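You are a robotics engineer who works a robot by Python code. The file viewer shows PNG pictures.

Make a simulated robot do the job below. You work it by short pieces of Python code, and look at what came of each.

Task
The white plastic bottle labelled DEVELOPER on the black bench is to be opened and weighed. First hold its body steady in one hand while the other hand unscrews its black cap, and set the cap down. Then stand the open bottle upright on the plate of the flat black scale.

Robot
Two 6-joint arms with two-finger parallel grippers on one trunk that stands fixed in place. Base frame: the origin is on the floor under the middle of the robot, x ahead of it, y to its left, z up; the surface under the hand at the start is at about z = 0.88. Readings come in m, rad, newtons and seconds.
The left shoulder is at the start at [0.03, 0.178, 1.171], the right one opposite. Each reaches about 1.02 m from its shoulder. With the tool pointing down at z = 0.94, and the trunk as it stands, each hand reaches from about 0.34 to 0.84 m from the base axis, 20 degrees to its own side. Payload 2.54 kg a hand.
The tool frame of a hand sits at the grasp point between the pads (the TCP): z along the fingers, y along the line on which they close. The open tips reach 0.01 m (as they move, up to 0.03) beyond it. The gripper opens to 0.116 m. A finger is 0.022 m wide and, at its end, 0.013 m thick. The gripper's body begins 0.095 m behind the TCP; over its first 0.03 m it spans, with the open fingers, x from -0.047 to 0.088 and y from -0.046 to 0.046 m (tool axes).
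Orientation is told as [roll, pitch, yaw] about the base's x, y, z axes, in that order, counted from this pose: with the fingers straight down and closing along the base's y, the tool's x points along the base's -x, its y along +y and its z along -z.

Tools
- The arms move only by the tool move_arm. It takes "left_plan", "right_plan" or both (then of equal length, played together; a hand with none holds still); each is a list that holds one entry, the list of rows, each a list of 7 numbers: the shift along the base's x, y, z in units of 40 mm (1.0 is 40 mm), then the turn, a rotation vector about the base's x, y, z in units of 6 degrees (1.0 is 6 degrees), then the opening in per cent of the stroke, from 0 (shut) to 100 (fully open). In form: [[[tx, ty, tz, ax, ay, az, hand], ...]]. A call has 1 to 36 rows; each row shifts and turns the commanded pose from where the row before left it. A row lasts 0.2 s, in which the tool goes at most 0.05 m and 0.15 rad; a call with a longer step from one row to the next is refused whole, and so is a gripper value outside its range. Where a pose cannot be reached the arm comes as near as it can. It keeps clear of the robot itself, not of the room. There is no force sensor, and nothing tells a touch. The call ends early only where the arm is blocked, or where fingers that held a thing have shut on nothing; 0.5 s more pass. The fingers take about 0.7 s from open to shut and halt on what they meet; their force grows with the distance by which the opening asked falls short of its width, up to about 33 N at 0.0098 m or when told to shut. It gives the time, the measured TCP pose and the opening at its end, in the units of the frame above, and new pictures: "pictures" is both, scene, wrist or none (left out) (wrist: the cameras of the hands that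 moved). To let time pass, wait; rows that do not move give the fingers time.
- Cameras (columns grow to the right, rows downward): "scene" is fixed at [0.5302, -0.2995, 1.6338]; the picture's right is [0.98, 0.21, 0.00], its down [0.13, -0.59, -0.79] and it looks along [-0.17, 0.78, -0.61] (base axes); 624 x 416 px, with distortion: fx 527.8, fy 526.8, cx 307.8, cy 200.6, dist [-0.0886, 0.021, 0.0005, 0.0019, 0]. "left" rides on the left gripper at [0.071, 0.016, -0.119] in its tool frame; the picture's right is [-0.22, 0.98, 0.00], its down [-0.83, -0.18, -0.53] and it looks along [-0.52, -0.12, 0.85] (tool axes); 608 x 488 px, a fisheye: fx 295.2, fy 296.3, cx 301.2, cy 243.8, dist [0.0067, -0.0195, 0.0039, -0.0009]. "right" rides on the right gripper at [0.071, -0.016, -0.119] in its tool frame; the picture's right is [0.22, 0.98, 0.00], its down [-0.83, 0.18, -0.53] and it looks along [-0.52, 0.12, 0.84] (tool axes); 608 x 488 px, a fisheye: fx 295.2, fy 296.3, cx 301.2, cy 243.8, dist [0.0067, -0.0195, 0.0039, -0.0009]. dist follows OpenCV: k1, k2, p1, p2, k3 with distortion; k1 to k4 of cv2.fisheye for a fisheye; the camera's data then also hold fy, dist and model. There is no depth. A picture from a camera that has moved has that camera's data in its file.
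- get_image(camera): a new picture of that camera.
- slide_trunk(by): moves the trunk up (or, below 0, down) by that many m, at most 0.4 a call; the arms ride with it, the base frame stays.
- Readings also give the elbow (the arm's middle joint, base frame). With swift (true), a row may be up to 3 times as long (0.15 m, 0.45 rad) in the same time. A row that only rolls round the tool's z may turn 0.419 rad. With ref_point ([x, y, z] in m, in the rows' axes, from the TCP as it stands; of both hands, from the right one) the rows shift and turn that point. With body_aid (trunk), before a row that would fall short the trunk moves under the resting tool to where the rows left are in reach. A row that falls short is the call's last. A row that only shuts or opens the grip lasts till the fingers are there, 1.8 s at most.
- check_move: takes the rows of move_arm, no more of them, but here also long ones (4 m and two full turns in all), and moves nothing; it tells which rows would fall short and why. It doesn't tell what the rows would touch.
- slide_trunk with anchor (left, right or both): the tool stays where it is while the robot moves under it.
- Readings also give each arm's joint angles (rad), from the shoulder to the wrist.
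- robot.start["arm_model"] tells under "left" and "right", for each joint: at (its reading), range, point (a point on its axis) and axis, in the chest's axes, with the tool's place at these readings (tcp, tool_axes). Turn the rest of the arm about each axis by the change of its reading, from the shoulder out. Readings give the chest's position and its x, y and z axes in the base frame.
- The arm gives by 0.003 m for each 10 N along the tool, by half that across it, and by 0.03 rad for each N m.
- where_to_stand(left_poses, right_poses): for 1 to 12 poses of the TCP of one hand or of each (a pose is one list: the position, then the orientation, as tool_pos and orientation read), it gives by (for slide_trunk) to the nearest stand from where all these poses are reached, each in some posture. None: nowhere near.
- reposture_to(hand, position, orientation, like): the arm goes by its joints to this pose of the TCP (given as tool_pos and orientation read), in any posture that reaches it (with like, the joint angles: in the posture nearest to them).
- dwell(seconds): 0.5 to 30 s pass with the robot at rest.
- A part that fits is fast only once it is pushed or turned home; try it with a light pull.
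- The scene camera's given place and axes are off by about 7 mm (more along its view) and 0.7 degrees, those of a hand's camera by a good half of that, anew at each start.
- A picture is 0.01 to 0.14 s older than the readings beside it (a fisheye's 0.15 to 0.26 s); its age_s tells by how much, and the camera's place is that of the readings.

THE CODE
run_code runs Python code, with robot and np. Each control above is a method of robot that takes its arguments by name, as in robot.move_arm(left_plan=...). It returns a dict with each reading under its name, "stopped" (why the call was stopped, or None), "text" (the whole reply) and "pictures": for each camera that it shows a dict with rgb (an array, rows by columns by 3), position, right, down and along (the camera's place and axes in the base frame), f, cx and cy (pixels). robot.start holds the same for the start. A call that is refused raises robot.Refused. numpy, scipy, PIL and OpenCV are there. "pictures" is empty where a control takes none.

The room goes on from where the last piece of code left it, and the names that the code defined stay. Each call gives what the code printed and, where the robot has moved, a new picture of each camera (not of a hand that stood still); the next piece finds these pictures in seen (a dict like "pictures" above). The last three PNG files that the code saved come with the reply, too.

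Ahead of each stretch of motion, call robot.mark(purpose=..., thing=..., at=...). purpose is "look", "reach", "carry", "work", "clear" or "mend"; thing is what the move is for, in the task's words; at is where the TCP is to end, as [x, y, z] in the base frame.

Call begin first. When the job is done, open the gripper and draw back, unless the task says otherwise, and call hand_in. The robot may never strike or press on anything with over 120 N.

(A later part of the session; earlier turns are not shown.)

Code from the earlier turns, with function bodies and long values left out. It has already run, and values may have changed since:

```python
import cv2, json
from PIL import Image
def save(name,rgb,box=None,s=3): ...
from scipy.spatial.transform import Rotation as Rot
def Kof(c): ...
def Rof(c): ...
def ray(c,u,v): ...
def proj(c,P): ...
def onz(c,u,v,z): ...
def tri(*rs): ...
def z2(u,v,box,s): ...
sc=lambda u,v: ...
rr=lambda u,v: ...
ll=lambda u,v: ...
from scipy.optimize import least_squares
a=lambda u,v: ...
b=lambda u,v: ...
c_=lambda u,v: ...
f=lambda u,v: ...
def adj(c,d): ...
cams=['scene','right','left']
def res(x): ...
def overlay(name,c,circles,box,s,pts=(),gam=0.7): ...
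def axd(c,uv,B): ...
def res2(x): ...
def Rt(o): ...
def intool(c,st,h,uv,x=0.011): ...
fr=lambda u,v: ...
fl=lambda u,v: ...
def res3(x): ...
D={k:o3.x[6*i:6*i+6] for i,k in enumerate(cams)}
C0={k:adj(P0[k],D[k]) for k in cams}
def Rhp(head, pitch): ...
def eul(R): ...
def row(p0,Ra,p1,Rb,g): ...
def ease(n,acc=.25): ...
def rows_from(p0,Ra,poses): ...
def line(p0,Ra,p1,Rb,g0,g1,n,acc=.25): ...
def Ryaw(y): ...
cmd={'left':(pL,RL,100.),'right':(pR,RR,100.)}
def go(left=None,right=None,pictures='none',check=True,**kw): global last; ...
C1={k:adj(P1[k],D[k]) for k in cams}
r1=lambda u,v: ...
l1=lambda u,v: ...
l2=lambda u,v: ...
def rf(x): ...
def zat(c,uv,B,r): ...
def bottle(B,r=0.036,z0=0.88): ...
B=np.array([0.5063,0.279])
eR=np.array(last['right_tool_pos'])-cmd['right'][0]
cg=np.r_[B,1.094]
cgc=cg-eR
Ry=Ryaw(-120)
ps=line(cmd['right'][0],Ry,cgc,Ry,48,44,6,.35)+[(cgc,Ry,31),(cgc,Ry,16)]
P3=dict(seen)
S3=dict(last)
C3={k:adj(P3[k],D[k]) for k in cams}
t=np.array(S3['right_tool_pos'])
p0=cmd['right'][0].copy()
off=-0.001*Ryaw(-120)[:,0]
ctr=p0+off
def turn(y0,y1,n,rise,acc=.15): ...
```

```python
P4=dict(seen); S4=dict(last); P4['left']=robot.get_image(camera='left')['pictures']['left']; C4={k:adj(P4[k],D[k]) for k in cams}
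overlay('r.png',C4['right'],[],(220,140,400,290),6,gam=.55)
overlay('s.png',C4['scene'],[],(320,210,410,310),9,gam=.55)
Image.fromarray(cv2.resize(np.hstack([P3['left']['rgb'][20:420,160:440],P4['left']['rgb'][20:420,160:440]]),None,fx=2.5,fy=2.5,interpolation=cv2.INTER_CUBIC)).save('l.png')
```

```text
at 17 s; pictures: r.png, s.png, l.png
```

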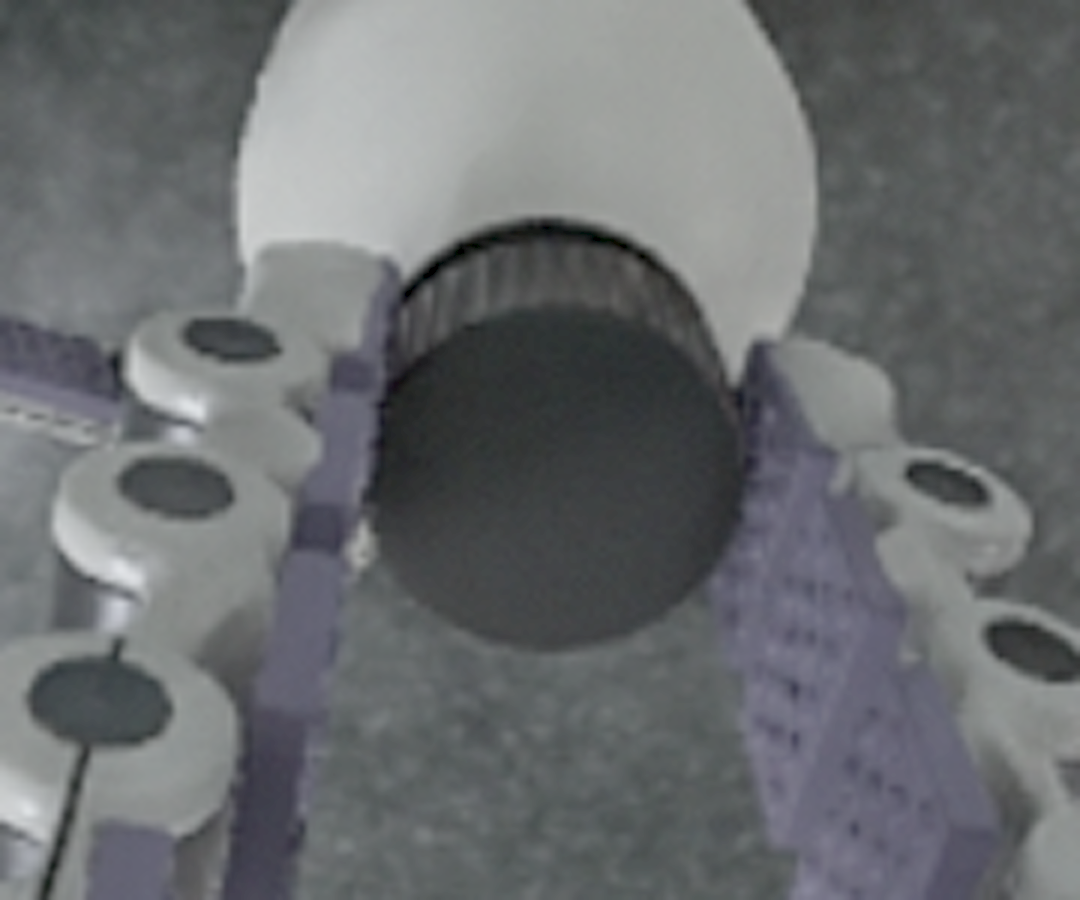

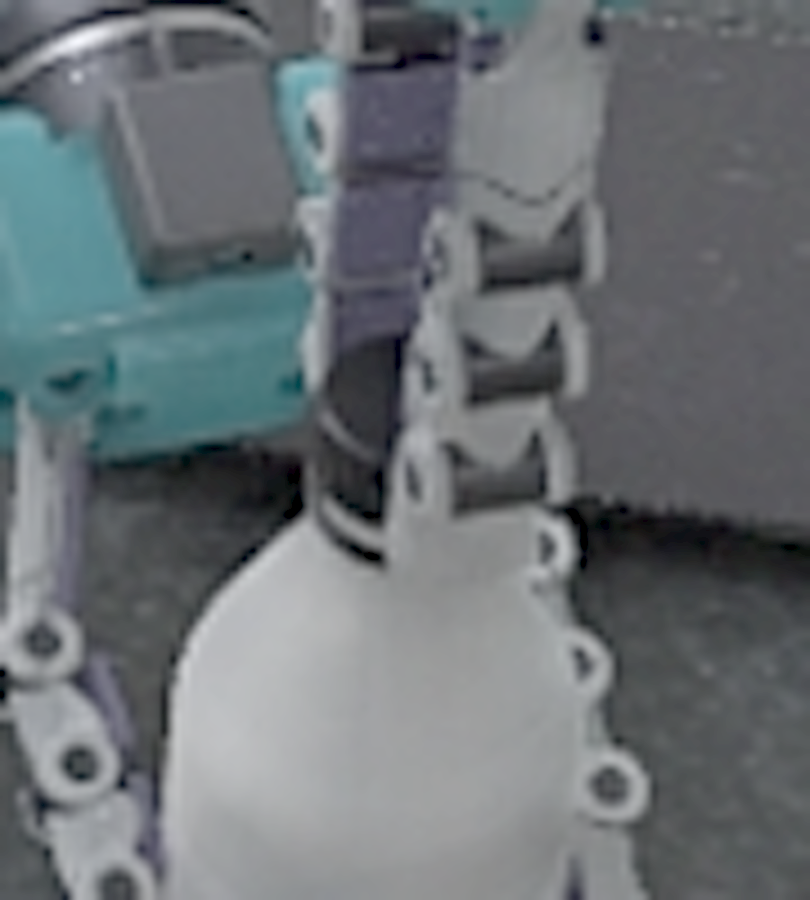

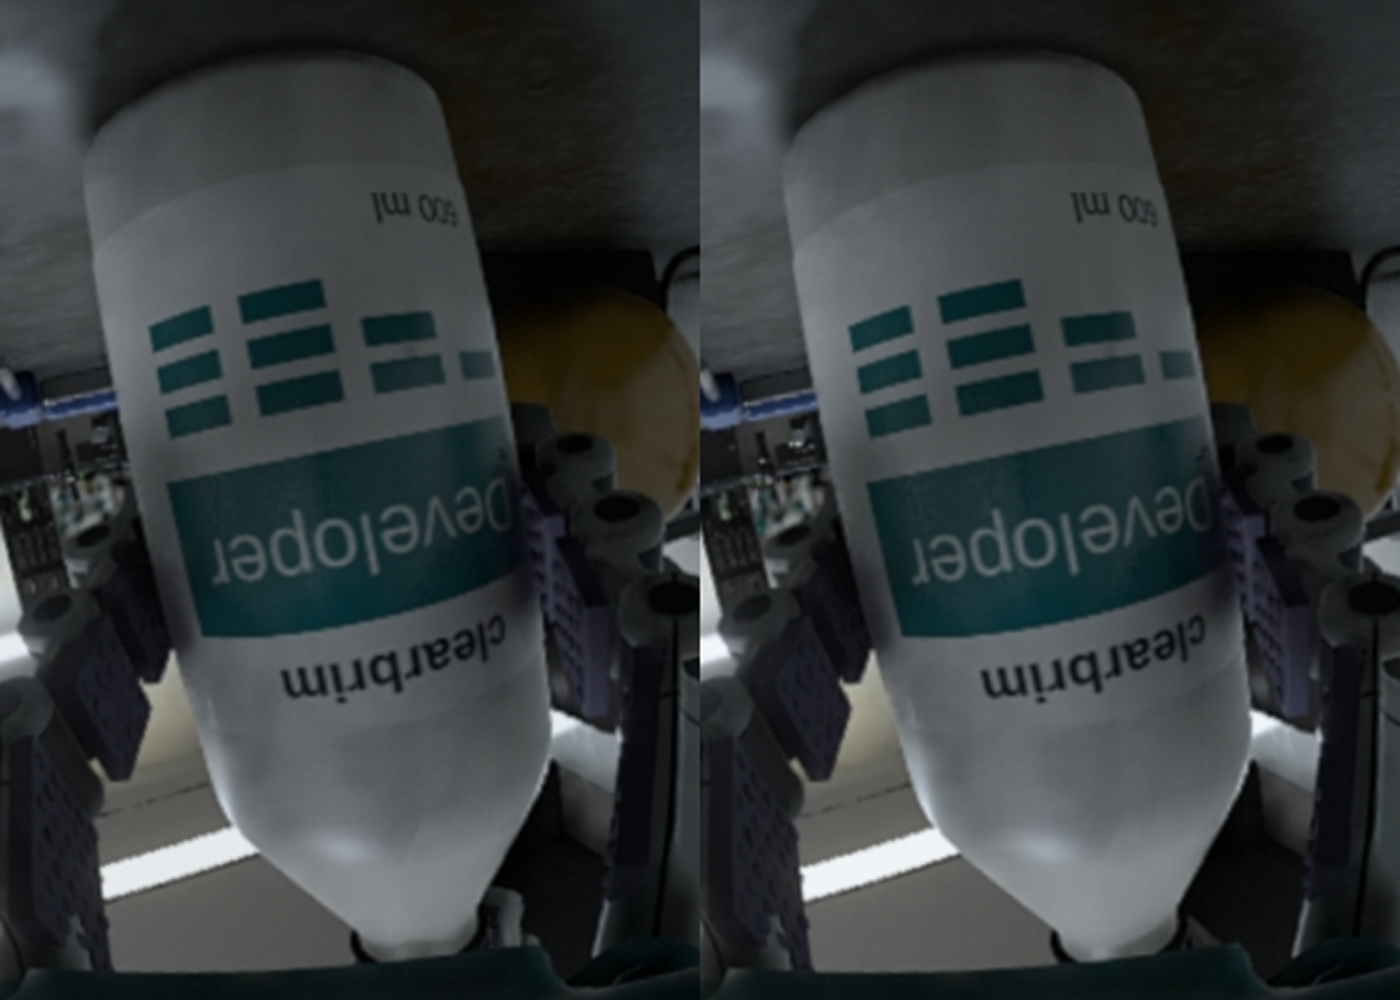

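```python
p,Rr_,g_=cmd['right']
robot.mark(purpose='work',thing='black cap',at=[float(B[0]),float(B[1]),1.104])
r=go(right=line(p,Rr_,p+[0,0,.006],Rr_,16,16,3,.3),pictures='both')
P5=dict(r['pictures']); S5=dict(last); P5['left']=robot.get_image(camera='left')['pictures']['left']; C5={k:adj(P5[k],D[k]) for k in cams}
overlay('r.png',C5['right'],[],(220,140,400,290),6,gam=.55)
overlay('s.png',C5['scene'],[],(320,210,410,310),9,gam=.55)
Image.fromarray(cv2.resize(np.hstack([P4['left']['rgb'][20:420,160:440],P5['left']['rgb'][20:420,160:440]]),None,fx=2.5,fy=2.5,interpolation=cv2.INTER_CUBIC)).save('l.png')
```

```text
time: 17.9
left_tool_pos: [0.5057, 0.2802, 0.9653]
left_orientation: [0.006, -1.188, -1.108]
left_grip_width: 0.0689
left_joint angles: [0.686, 0.955, 0.0, 2.869, 1.178, 1.768, -1.658]
left_elbow: [0.2507, 0.3619, 1.3766]
right_tool_pos: [0.5075, 0.2784, 1.1024]
right_orientation: [0.006, -0.003, -2.707]
right_grip_width: 0.0328
right_joint angles: [-0.766, 0.747, 0.0, 1.819, -0.005, 1.573, -2.81]
right_elbow: [0.2036, -0.0094, 1.4317]
right joints allow a turn about the tool's z of: [5.76, -0.175]
trunk travel left (down, up): [-0.219, 0.321]
chest position: [0.0034, 0.0027, 1.1703]
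chest axes: [[1.0, 0.0, -0.0029], [0.0, 1.0, -0.0025], [0.0029, 0.0025, 1.0]] 
stopped: None
left err [-0.0004 -0.0011  0.0032] [-0.     -0.0025 -0.0029]
right err [-0.0015 -0.0014  0.0013] [-0.0067  0.0002 -0.0017]
at 18 s; pictures: scene, right, r.png, s.png, l.png
```

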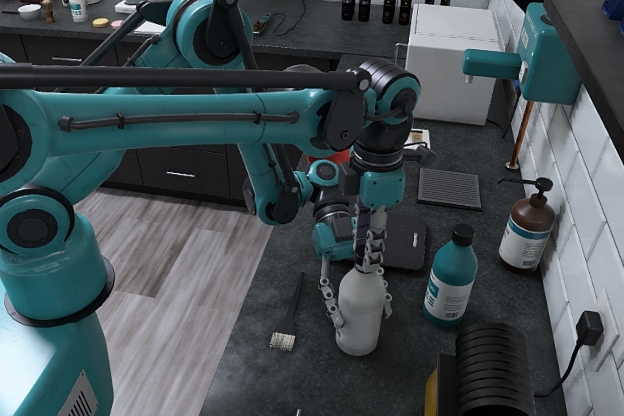

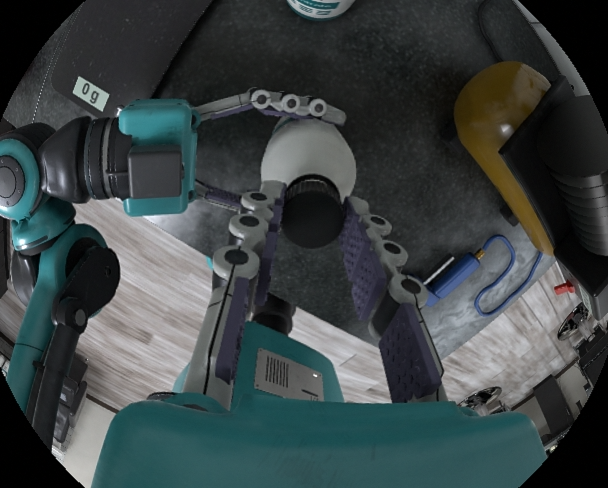

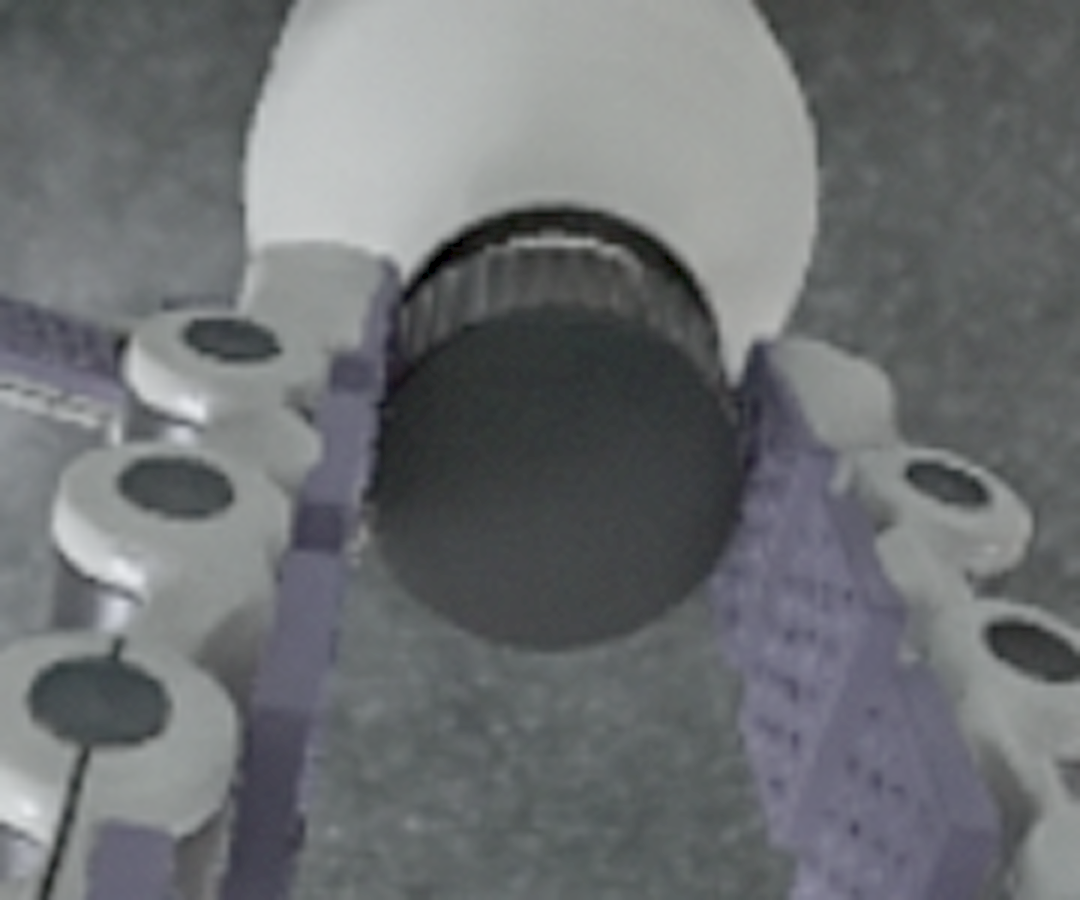

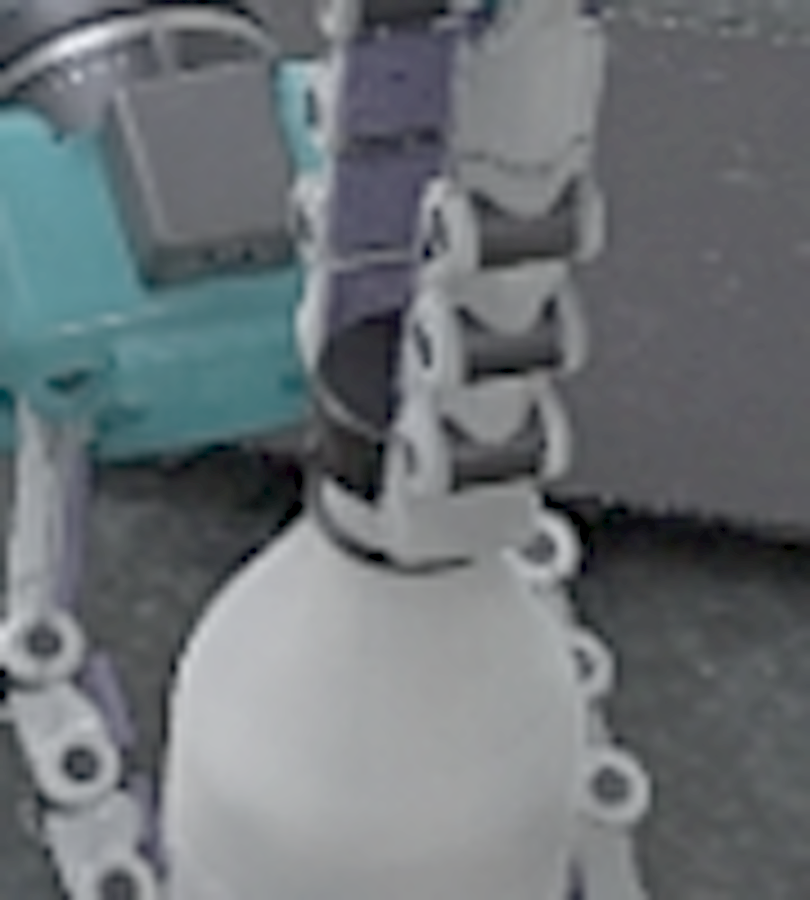

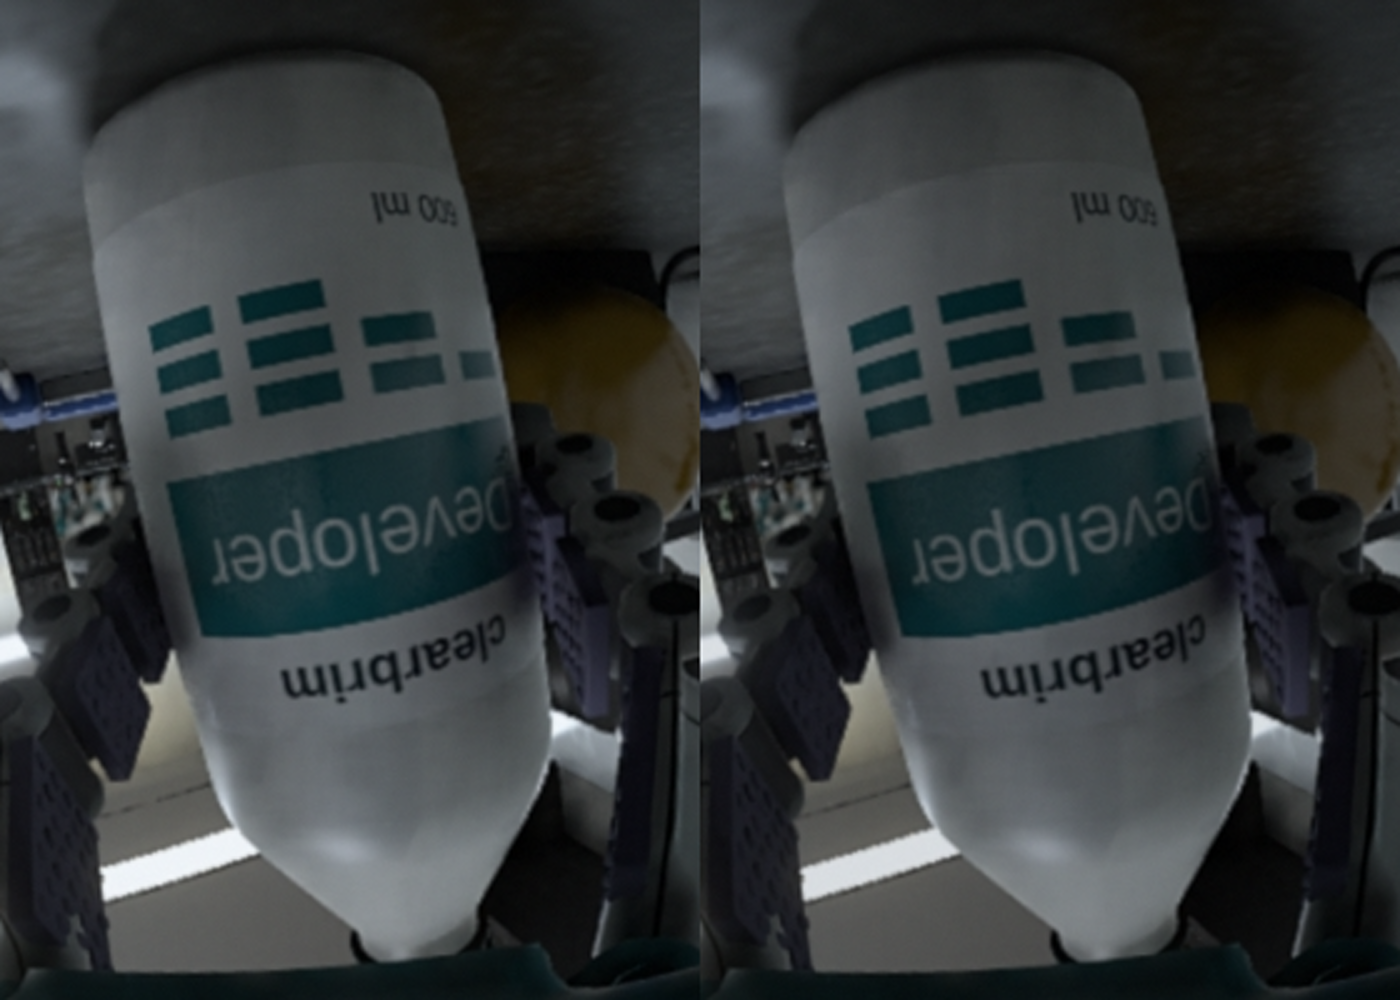

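```python
def ortho(c,xr,yr,z,st=.001):
    X,Y=np.meshgrid(np.arange(*xr,st),np.arange(*yr,st),indexing='ij')
    u=proj(c,np.c_[X.ravel(),Y.ravel(),np.full(X.size,z)]).reshape(*X.shape,2).astype(np.float32)
    return cv2.remap(c['rgb'],u[...,0],u[...,1],cv2.INTER_LINEAR)
def hp(im):
    g=im.mean(2).astype(np.float32); g=cv2.GaussianBlur(g,(0,0),1.2)-cv2.GaussianBlur(g,(0,0),6); return g/g.std()
def sweep(ca,cb,xr,yr,zs):
    best=[]
    for z in zs:
        A,Bb=hp(ortho(ca,xr,yr,z)),hp(ortho(cb,xr,yr,z)); best.append(((A*Bb).mean(),z))
    return [(round(float(s),2),round(float(z),4)) for s,z in sorted(best)[::-1][:3]]
zs=np.arange(.865,.895,.001)
for nm,ca,cb in [('0-1',C0['right'],C1['right']),('0-3',C0['right'],C3['right']),('0-4',C0['right'],C4['right']),('3-4',C3['right'],C4['right'])]:
    print(nm,sweep(ca,cb,(.55,.60),(.18,.26),zs))
print('disp',sweep(C0['right'],C5['right'],(.395,.44),(.47,.58),np.arange(.885,.91,.001)),sweep(C0['left'],C5['right'],(.395,.44),(.5,.58),np.arange(.885,.91,.001)),sweep(C0['left'],C0['right'],(.395,.44),(.47,.58),np.arange(.885,.91,.001)))
print('bottle base',[zat(C5['left'],z2(270,53,(160,20),2.5),B,r_) for r_ in (.033,.0345,.036)])
print('scale corners',[onz(C0['left'],*c_(*p),0.8972) for p in [(612,170),(1000,105),(1040,545),(712,605)]])
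im=ortho(C0['right'],(.28,.75),(-.05,.7),.88)[::-1,::-1]
Image.fromarray(cv2.resize((255*(im/255.)**.7).astype(np.uint8),None,fx=1.6,fy=1.6)).save('o.png')
```

```text
0-1 [(0.17, 0.876), (0.17, 0.877), (0.16, 0.875)]
0-3 [(0.12, 0.879), (0.12, 0.878), (0.11, 0.88)]
0-4 [(0.19, 0.876), (0.18, 0.875), (0.18, 0.877)]
3-4 [(-0.05, 0.873), (-0.05, 0.874), (-0.05, 0.872)]
disp [(0.89, 0.891), (0.89, 0.89), (0.88, 0.892)] [(0.61, 0.897), (0.61, 0.896), (0.59, 0.898)] [(0.95, 0.898), (0.93, 0.899), (0.91, 0.897)]
bottle base [np.float64(0.881583708542968), np.float64(0.8824475997587706), np.float64(0.8833105229216582)]
scale corners [array([0.3915, 0.4585, 0.8972]), array([0.3929, 0.6227, 0.8972]), array([0.6105, 0.623 , 0.8972]), array([0.6121, 0.4569, 0.8972])]
at 18 s; pictures: o.png
```

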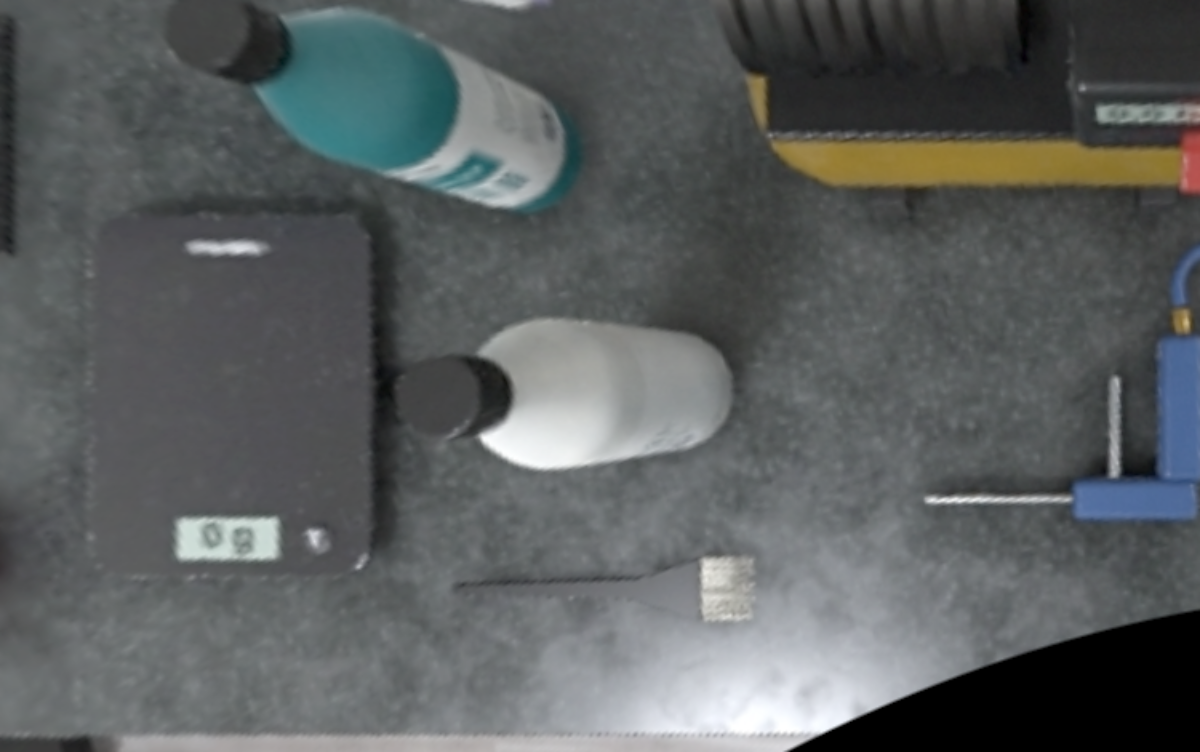

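```python
def prof(n,i0,i1,acc=.3):
    s=np.zeros(n); s[i0:i1]=ease(i1-i0,acc); s[i1:]=1; return s
p=cmd['right'][0].copy(); eR=np.array([-.001,-.0012,.003])
spot=np.array([0.515,0.135,0.909]); sc_=spot-eR
n=30; up=prof(n,0,5,.4); xy=prof(n,3,16,.35); yw=prof(n,3,21,.2); dn=prof(n,12,30,.5)
ps=[(np.r_[p[:2]+(sc_[:2]-p[:2])*xy[i],p[2]+.03*up[i]+(sc_[2]-p[2]-.03)*dn[i]],Ryaw(205-115*yw[i]),16) for i in range(n)]
rw=np.array(rows_from(p,cmd['right'][1],ps)); print(np.radians(np.abs(rw[:,5]).max()*6),np.linalg.norm(rw[:,:3],axis=1).max()*.04)
robot.mark(purpose='carry',thing='black cap',at=[float(k) for k in spot])
r=go(right=ps,pictures='both')
P6=dict(r['pictures']); S6=dict(last); C6={k:adj(P6[k],D[k]) for k in P6}
overlay('r.png',C6['right'],[],(220,140,400,290),6,gam=.55)
overlay('s.png',C6['scene'],[],(290,230,450,416),6,gam=.55)
```

```text
0.13938393331899196 0.024719657902758763
time: 23.9
left_tool_pos: [0.5055, 0.28, 0.9653]
left_orientation: [0.009, -1.185, -1.111]
left_grip_width: 0.0681
left_joint angles: [0.686, 0.958, 0.0, 2.869, 1.178, 1.768, -1.658]
left_elbow: [0.2507, 0.3619, 1.3766]
right_tool_pos: [0.5144, 0.1343, 0.9085]
right_orientation: [0.005, 0.003, 1.576]
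right_grip_width: 0.0328
right_joint angles: [-0.572, 0.841, 0.0, 2.44, 0.002, 1.573, -1.004]
right_elbow: [0.2522, -0.0365, 1.4069]
right joints allow a turn about the tool's z of: [4.014, -1.92]
trunk travel left (down, up): [-0.219, 0.321]
chest position: [0.0028, 0.0021, 1.1704]
chest axes: [[1.0, 0.0, -0.0024], [0.0, 1.0, -0.0019], [0.0024, 0.0019, 1.0]] 
stopped: None
left err [-0.0006 -0.0013  0.0032] [ 0.0031 -0.0022 -0.0031]
right err [-0.0016 -0.0019  0.0025] [-0.003   0.005   0.0052]
at 24 s; pictures: scene, right, r.png, s.png
```

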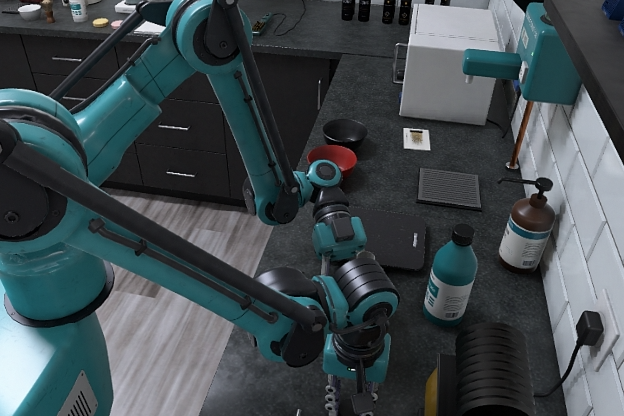

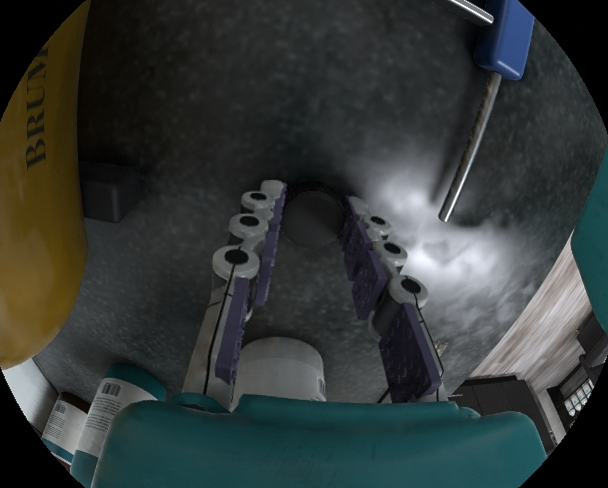

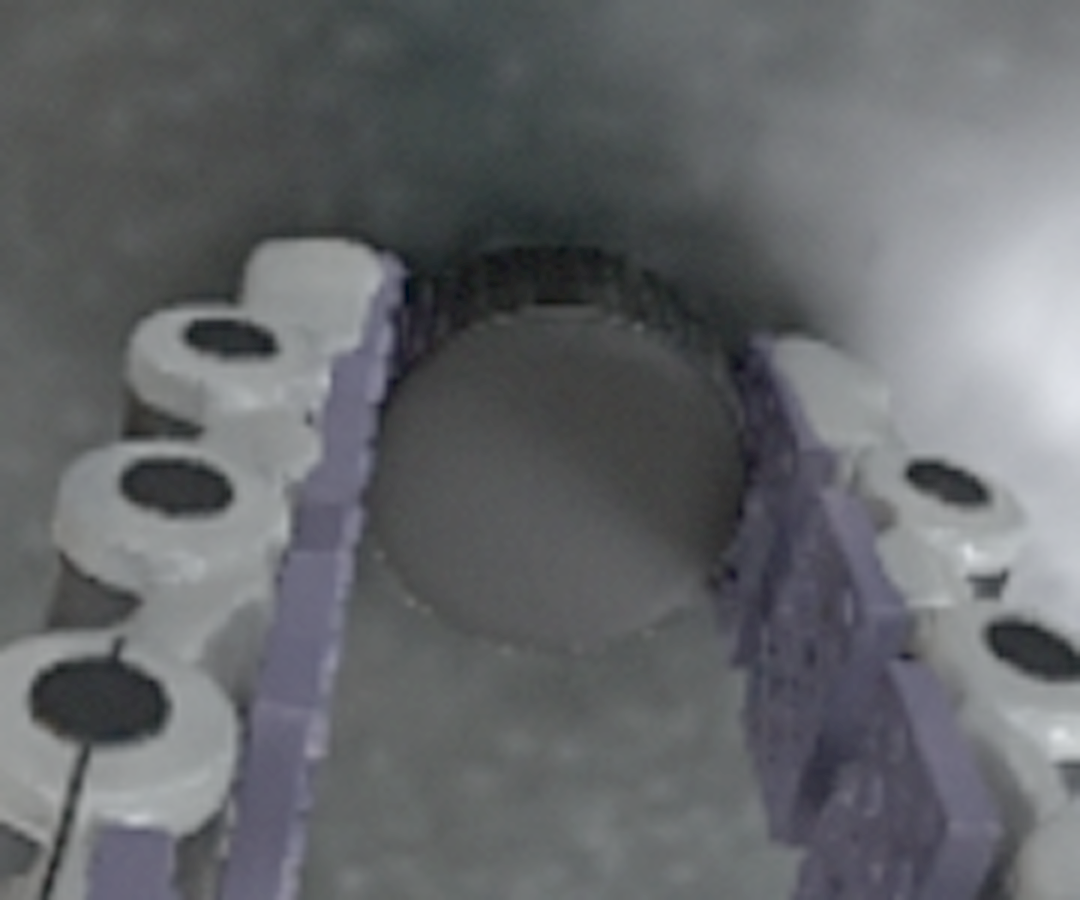

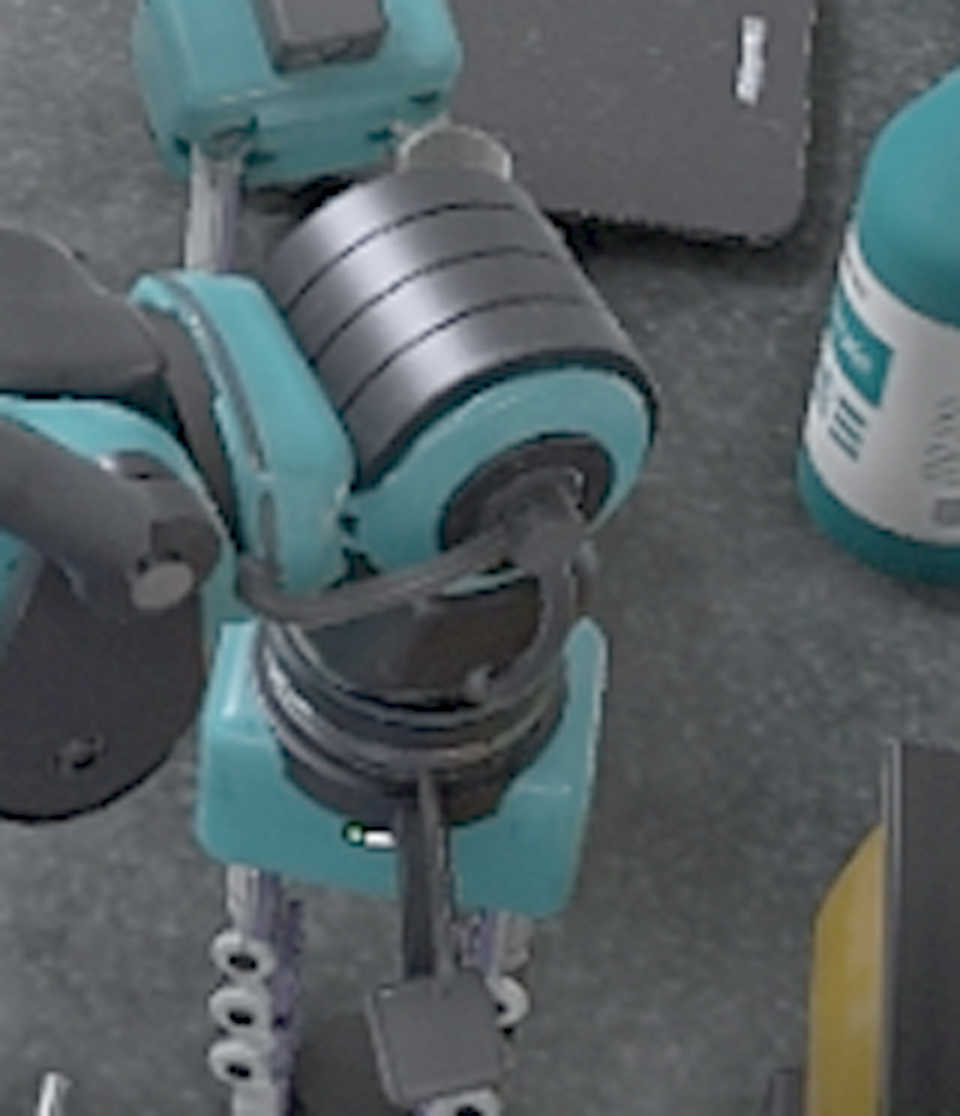

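```python
for nm,ca in [('0',C0['right']),('1',C1['right']),('4',C4['right'])]:
    out=[]
    for z in np.arange(.868,.892,.001):
        A=hp(ortho(ca,(.48,.62),(.02,.125),z,.0005)); Bb=hp(ortho(C6['right'],(.49,.61),(.03,.115),z,.0005))
        A=cv2.GaussianBlur(A,(0,0),1.5);Bb=cv2.GaussianBlur(Bb,(0,0),2.5)
        m=cv2.matchTemplate(A,Bb,cv2.TM_CCOEFF_NORMED); out.append((round(float(m.max()),3),round(float(z),3),tuple(int(k)-20 for k in np.unravel_index(m.argmax(),m.shape))))
    print(nm,sorted(out)[::-1][:4])
r6=lambda u,v:z2(u,v,(220,140),6)
pts=[r6(*p) for p in [(560,308),(745,470),(550,650),(410,603),(650,632),(375,460),(640,325),(470,325)]]
oc=least_squares(lambda x:[1000*(np.linalg.norm(onz(C6['right'],*uv,x[2])[:2]-x[:2])-.0166) for uv in pts],[.515,.135,.895]); print('cap top',oc.x,'cap bottom',zat(C6['right'],r6(550,243),oc.x[:2],.0166))
print('gun tip',tri(ray(C6['right'],444,219),ray(C1['right'],*r1(500,648)),ray(C0['right'],*f(918,137))))
```

```text
0 [(0.638, 0.877, (-3, -1)), (0.636, 0.876, (-3, -1)), (0.635, 0.878, (-3, -1)), (0.634, 0.875, (-3, -1))]
1 [(0.126, 0.868, (-1, -12)), (0.124, 0.869, (-1, -10)), (0.119, 0.87, (-2, -9)), (0.113, 0.871, (-2, -7))]
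4 [(0.643, 0.871, (5, -12)), (0.635, 0.872, (6, -10)), (0.633, 0.87, (5, -14)), (0.632, 0.873, (6, -9))]
cap top [0.5151 0.1352 0.896 ] cap bottom 0.8798387588214535
gun tip (array([0.4383, 0.119 , 0.8893]), [0.0007, 0.0003, 0.0004])
at 24 s; pictures: none, as the robot has not moved
```

```python
p,Ry,_=cmd['right']; p1=p+[0,0,-.002]
end=np.array([0.502,0.08,0.985])
n=8; up=prof(n,0,7,.4); xy=prof(n,2,8,.4)
ps=[(p1,Ry,16),(p1,Ry,52)]+[(np.r_[p1[:2]+(end[:2]-p1[:2])*xy[i],p1[2]+(end[2]-p1[2])*up[i]],Ry,52+28*xy[i]) for i in range(n)]
robot.mark(purpose='clear',thing='black cap',at=[float(k) for k in end])
r=go(right=ps)
assert r['stopped'] is None
p=cmd['left'][0].copy(); pG=p.copy(); eL=np.array(last['left_tool_pos'])-p
tgt=np.array([0.514,0.541,0.9653+0.0195]); tc=tgt-eL
n=26; up=prof(n,0,7,.5); xy=prof(n,3,22,.4); dn=prof(n,18,26,.5)
ps=[(np.r_[p[:2]+(tc[:2]-p[:2])*xy[i],p[2]+.05*up[i]+(tc[2]-p[2]-.05)*dn[i]],Rhp(-63+31*xy[i],22),50) for i in range(n)]
robot.mark(purpose='carry',thing='open DEVELOPER bottle',at=[float(k) for k in tgt])
r=go(left=ps,pictures='both')
P7=dict(r['pictures']); S7=dict(last); C7={k:adj(P7[k],D[k]) for k in P7}
overlay('s.png',C7['scene'],[],(280,110,460,280),6,gam=.7)
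```

```text
time: 26.5
left_tool_pos: [0.5057, 0.28, 0.9654]
left_orientation: [0.002, -1.188, -1.1]
left_grip_width: 0.0681
left_joint angles: [0.686, 0.958, 0.0, 2.868, 1.18, 1.77, -1.656]
left_elbow: [0.2507, 0.3619, 1.3766]
right_tool_pos: [0.5012, 0.0779, 0.9859]
right_orientation: [0.006, 0.0, 1.569]
right_grip_width: 0.0917
right_joint angles: [-0.497, 0.604, 0.0, 2.347, 0.003, 1.574, -1.072]
right_elbow: [0.2068, -0.0848, 1.4615]
right joints allow a turn about the tool's z of: [4.014, -1.92]
trunk travel left (down, up): [-0.219, 0.321]
chest position: [0.0034, 0.002, 1.1702]
chest axes: [[1.0, 0.0, -0.0028], [0.0, 1.0, -0.0017], [0.0028, 0.0017, 1.0]] 
stopped: None
left err [-0.0004 -0.0013  0.0033] [-0.0007 -0.0012  0.0014]
right err [-0.0008 -0.0021  0.0009] [ 0.      0.006  -0.0018]
time: 32.0
left_tool_pos: [0.5162, 0.5413, 0.9822]
left_orientation: [-0.013, -1.191, -0.553]
left_grip_width: 0.0693
left_joint angles: [1.03, 1.009, 0.0, 2.611, 1.189, 1.595, -1.58]
left_elbow: [0.1863, 0.4369, 1.3581]
right_tool_pos: [0.5012, 0.0779, 0.9859]
right_orientation: [0.006, 0.001, 1.569]
right_grip_width: 0.0917
right_joint angles: [-0.497, 0.604, 0.0, 2.347, 0.003, 1.574, -1.072]
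right_elbow: [0.2051, -0.0804, 1.4612]
left joints allow a turn about the tool's z of: [1.396, -4.538]
trunk travel left (down, up): [-0.219, 0.321]
chest position: [0.0032, 0.0025, 1.1702]
chest axes: [[1.0, 0.0, -0.0026], [0.0, 1.0, -0.0021], [0.0026, 0.0021, 1.0]] 
stopped: None
left err [ 0.0018 -0.001   0.0007] [-0.0063 -0.001  -0.0066]
right err [-0.0008 -0.0021  0.0009] [-0.001   0.006  -0.0018]
at 32 s; pictures: scene, right, left, s.png
```

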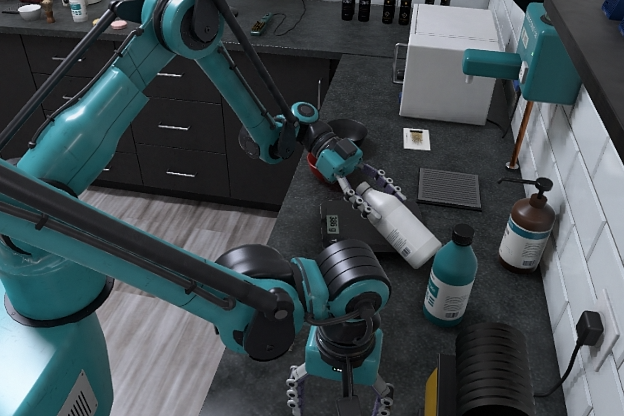

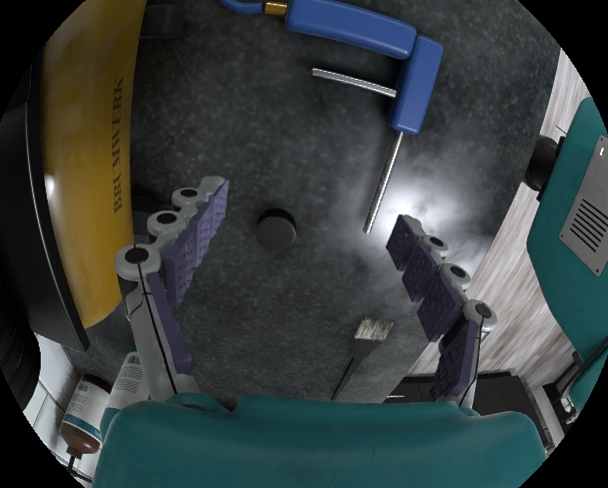

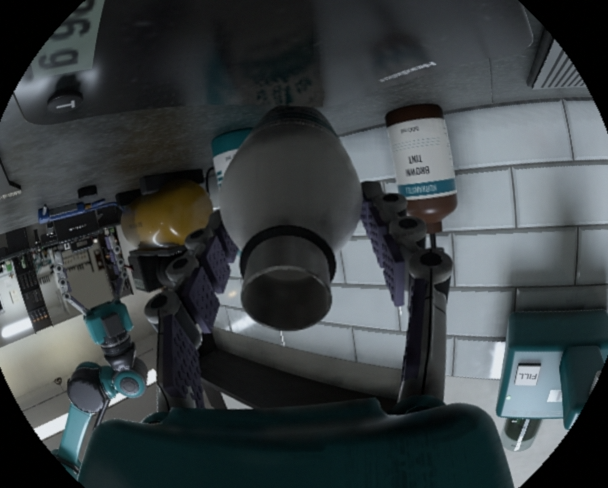

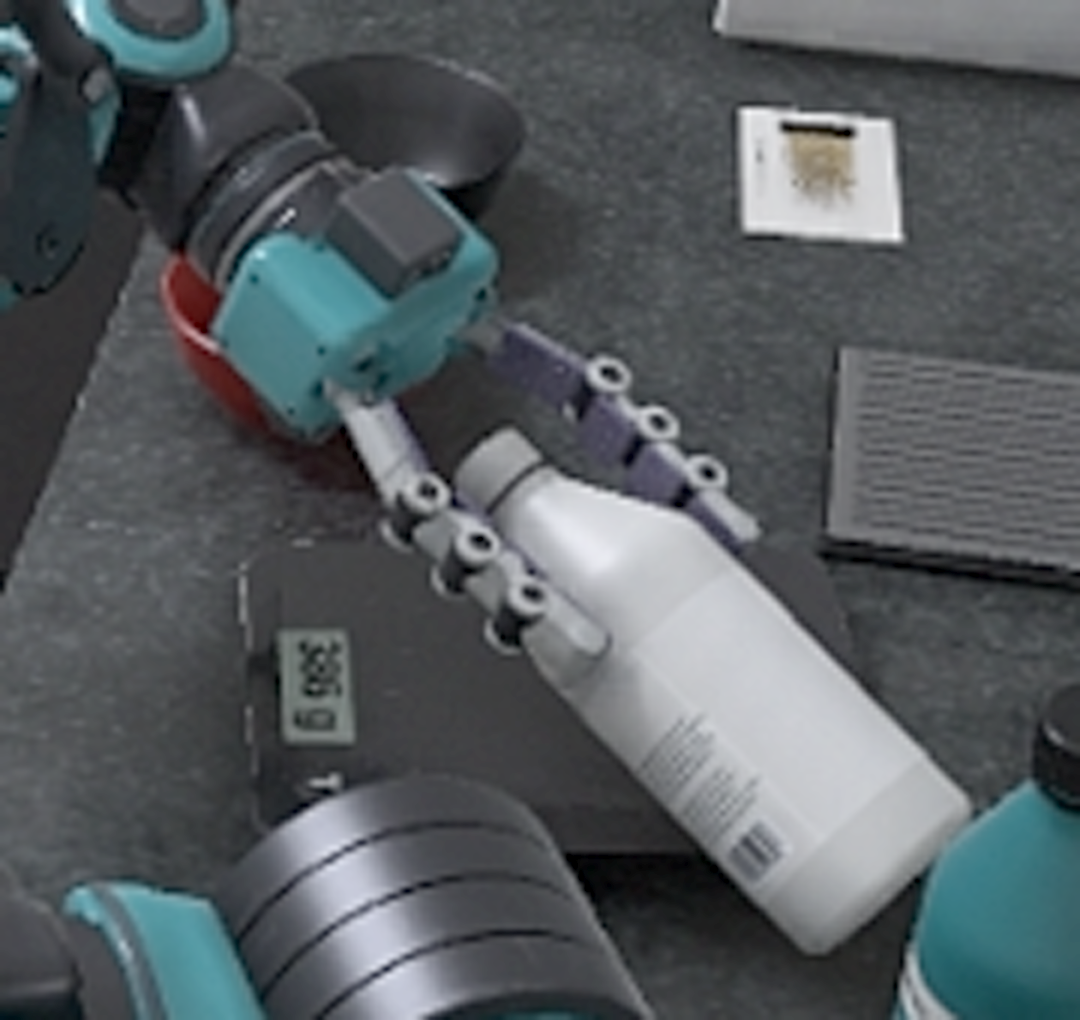

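```python
P8=dict(seen); C8={k:adj(P8[k],D[k]) for k in cams}
overlay('l.png',C8['left'],[],(0,0,608,420),2.5,gam=.55)
overlay('l7.png',C7['left'],[],(0,0,608,420),2.5,gam=.55)
overlay('s.png',C8['scene'],[],(310,160,470,290),8,gam=.6)
```

```text
at 32 s; pictures: l.png, l7.png, s.png
```

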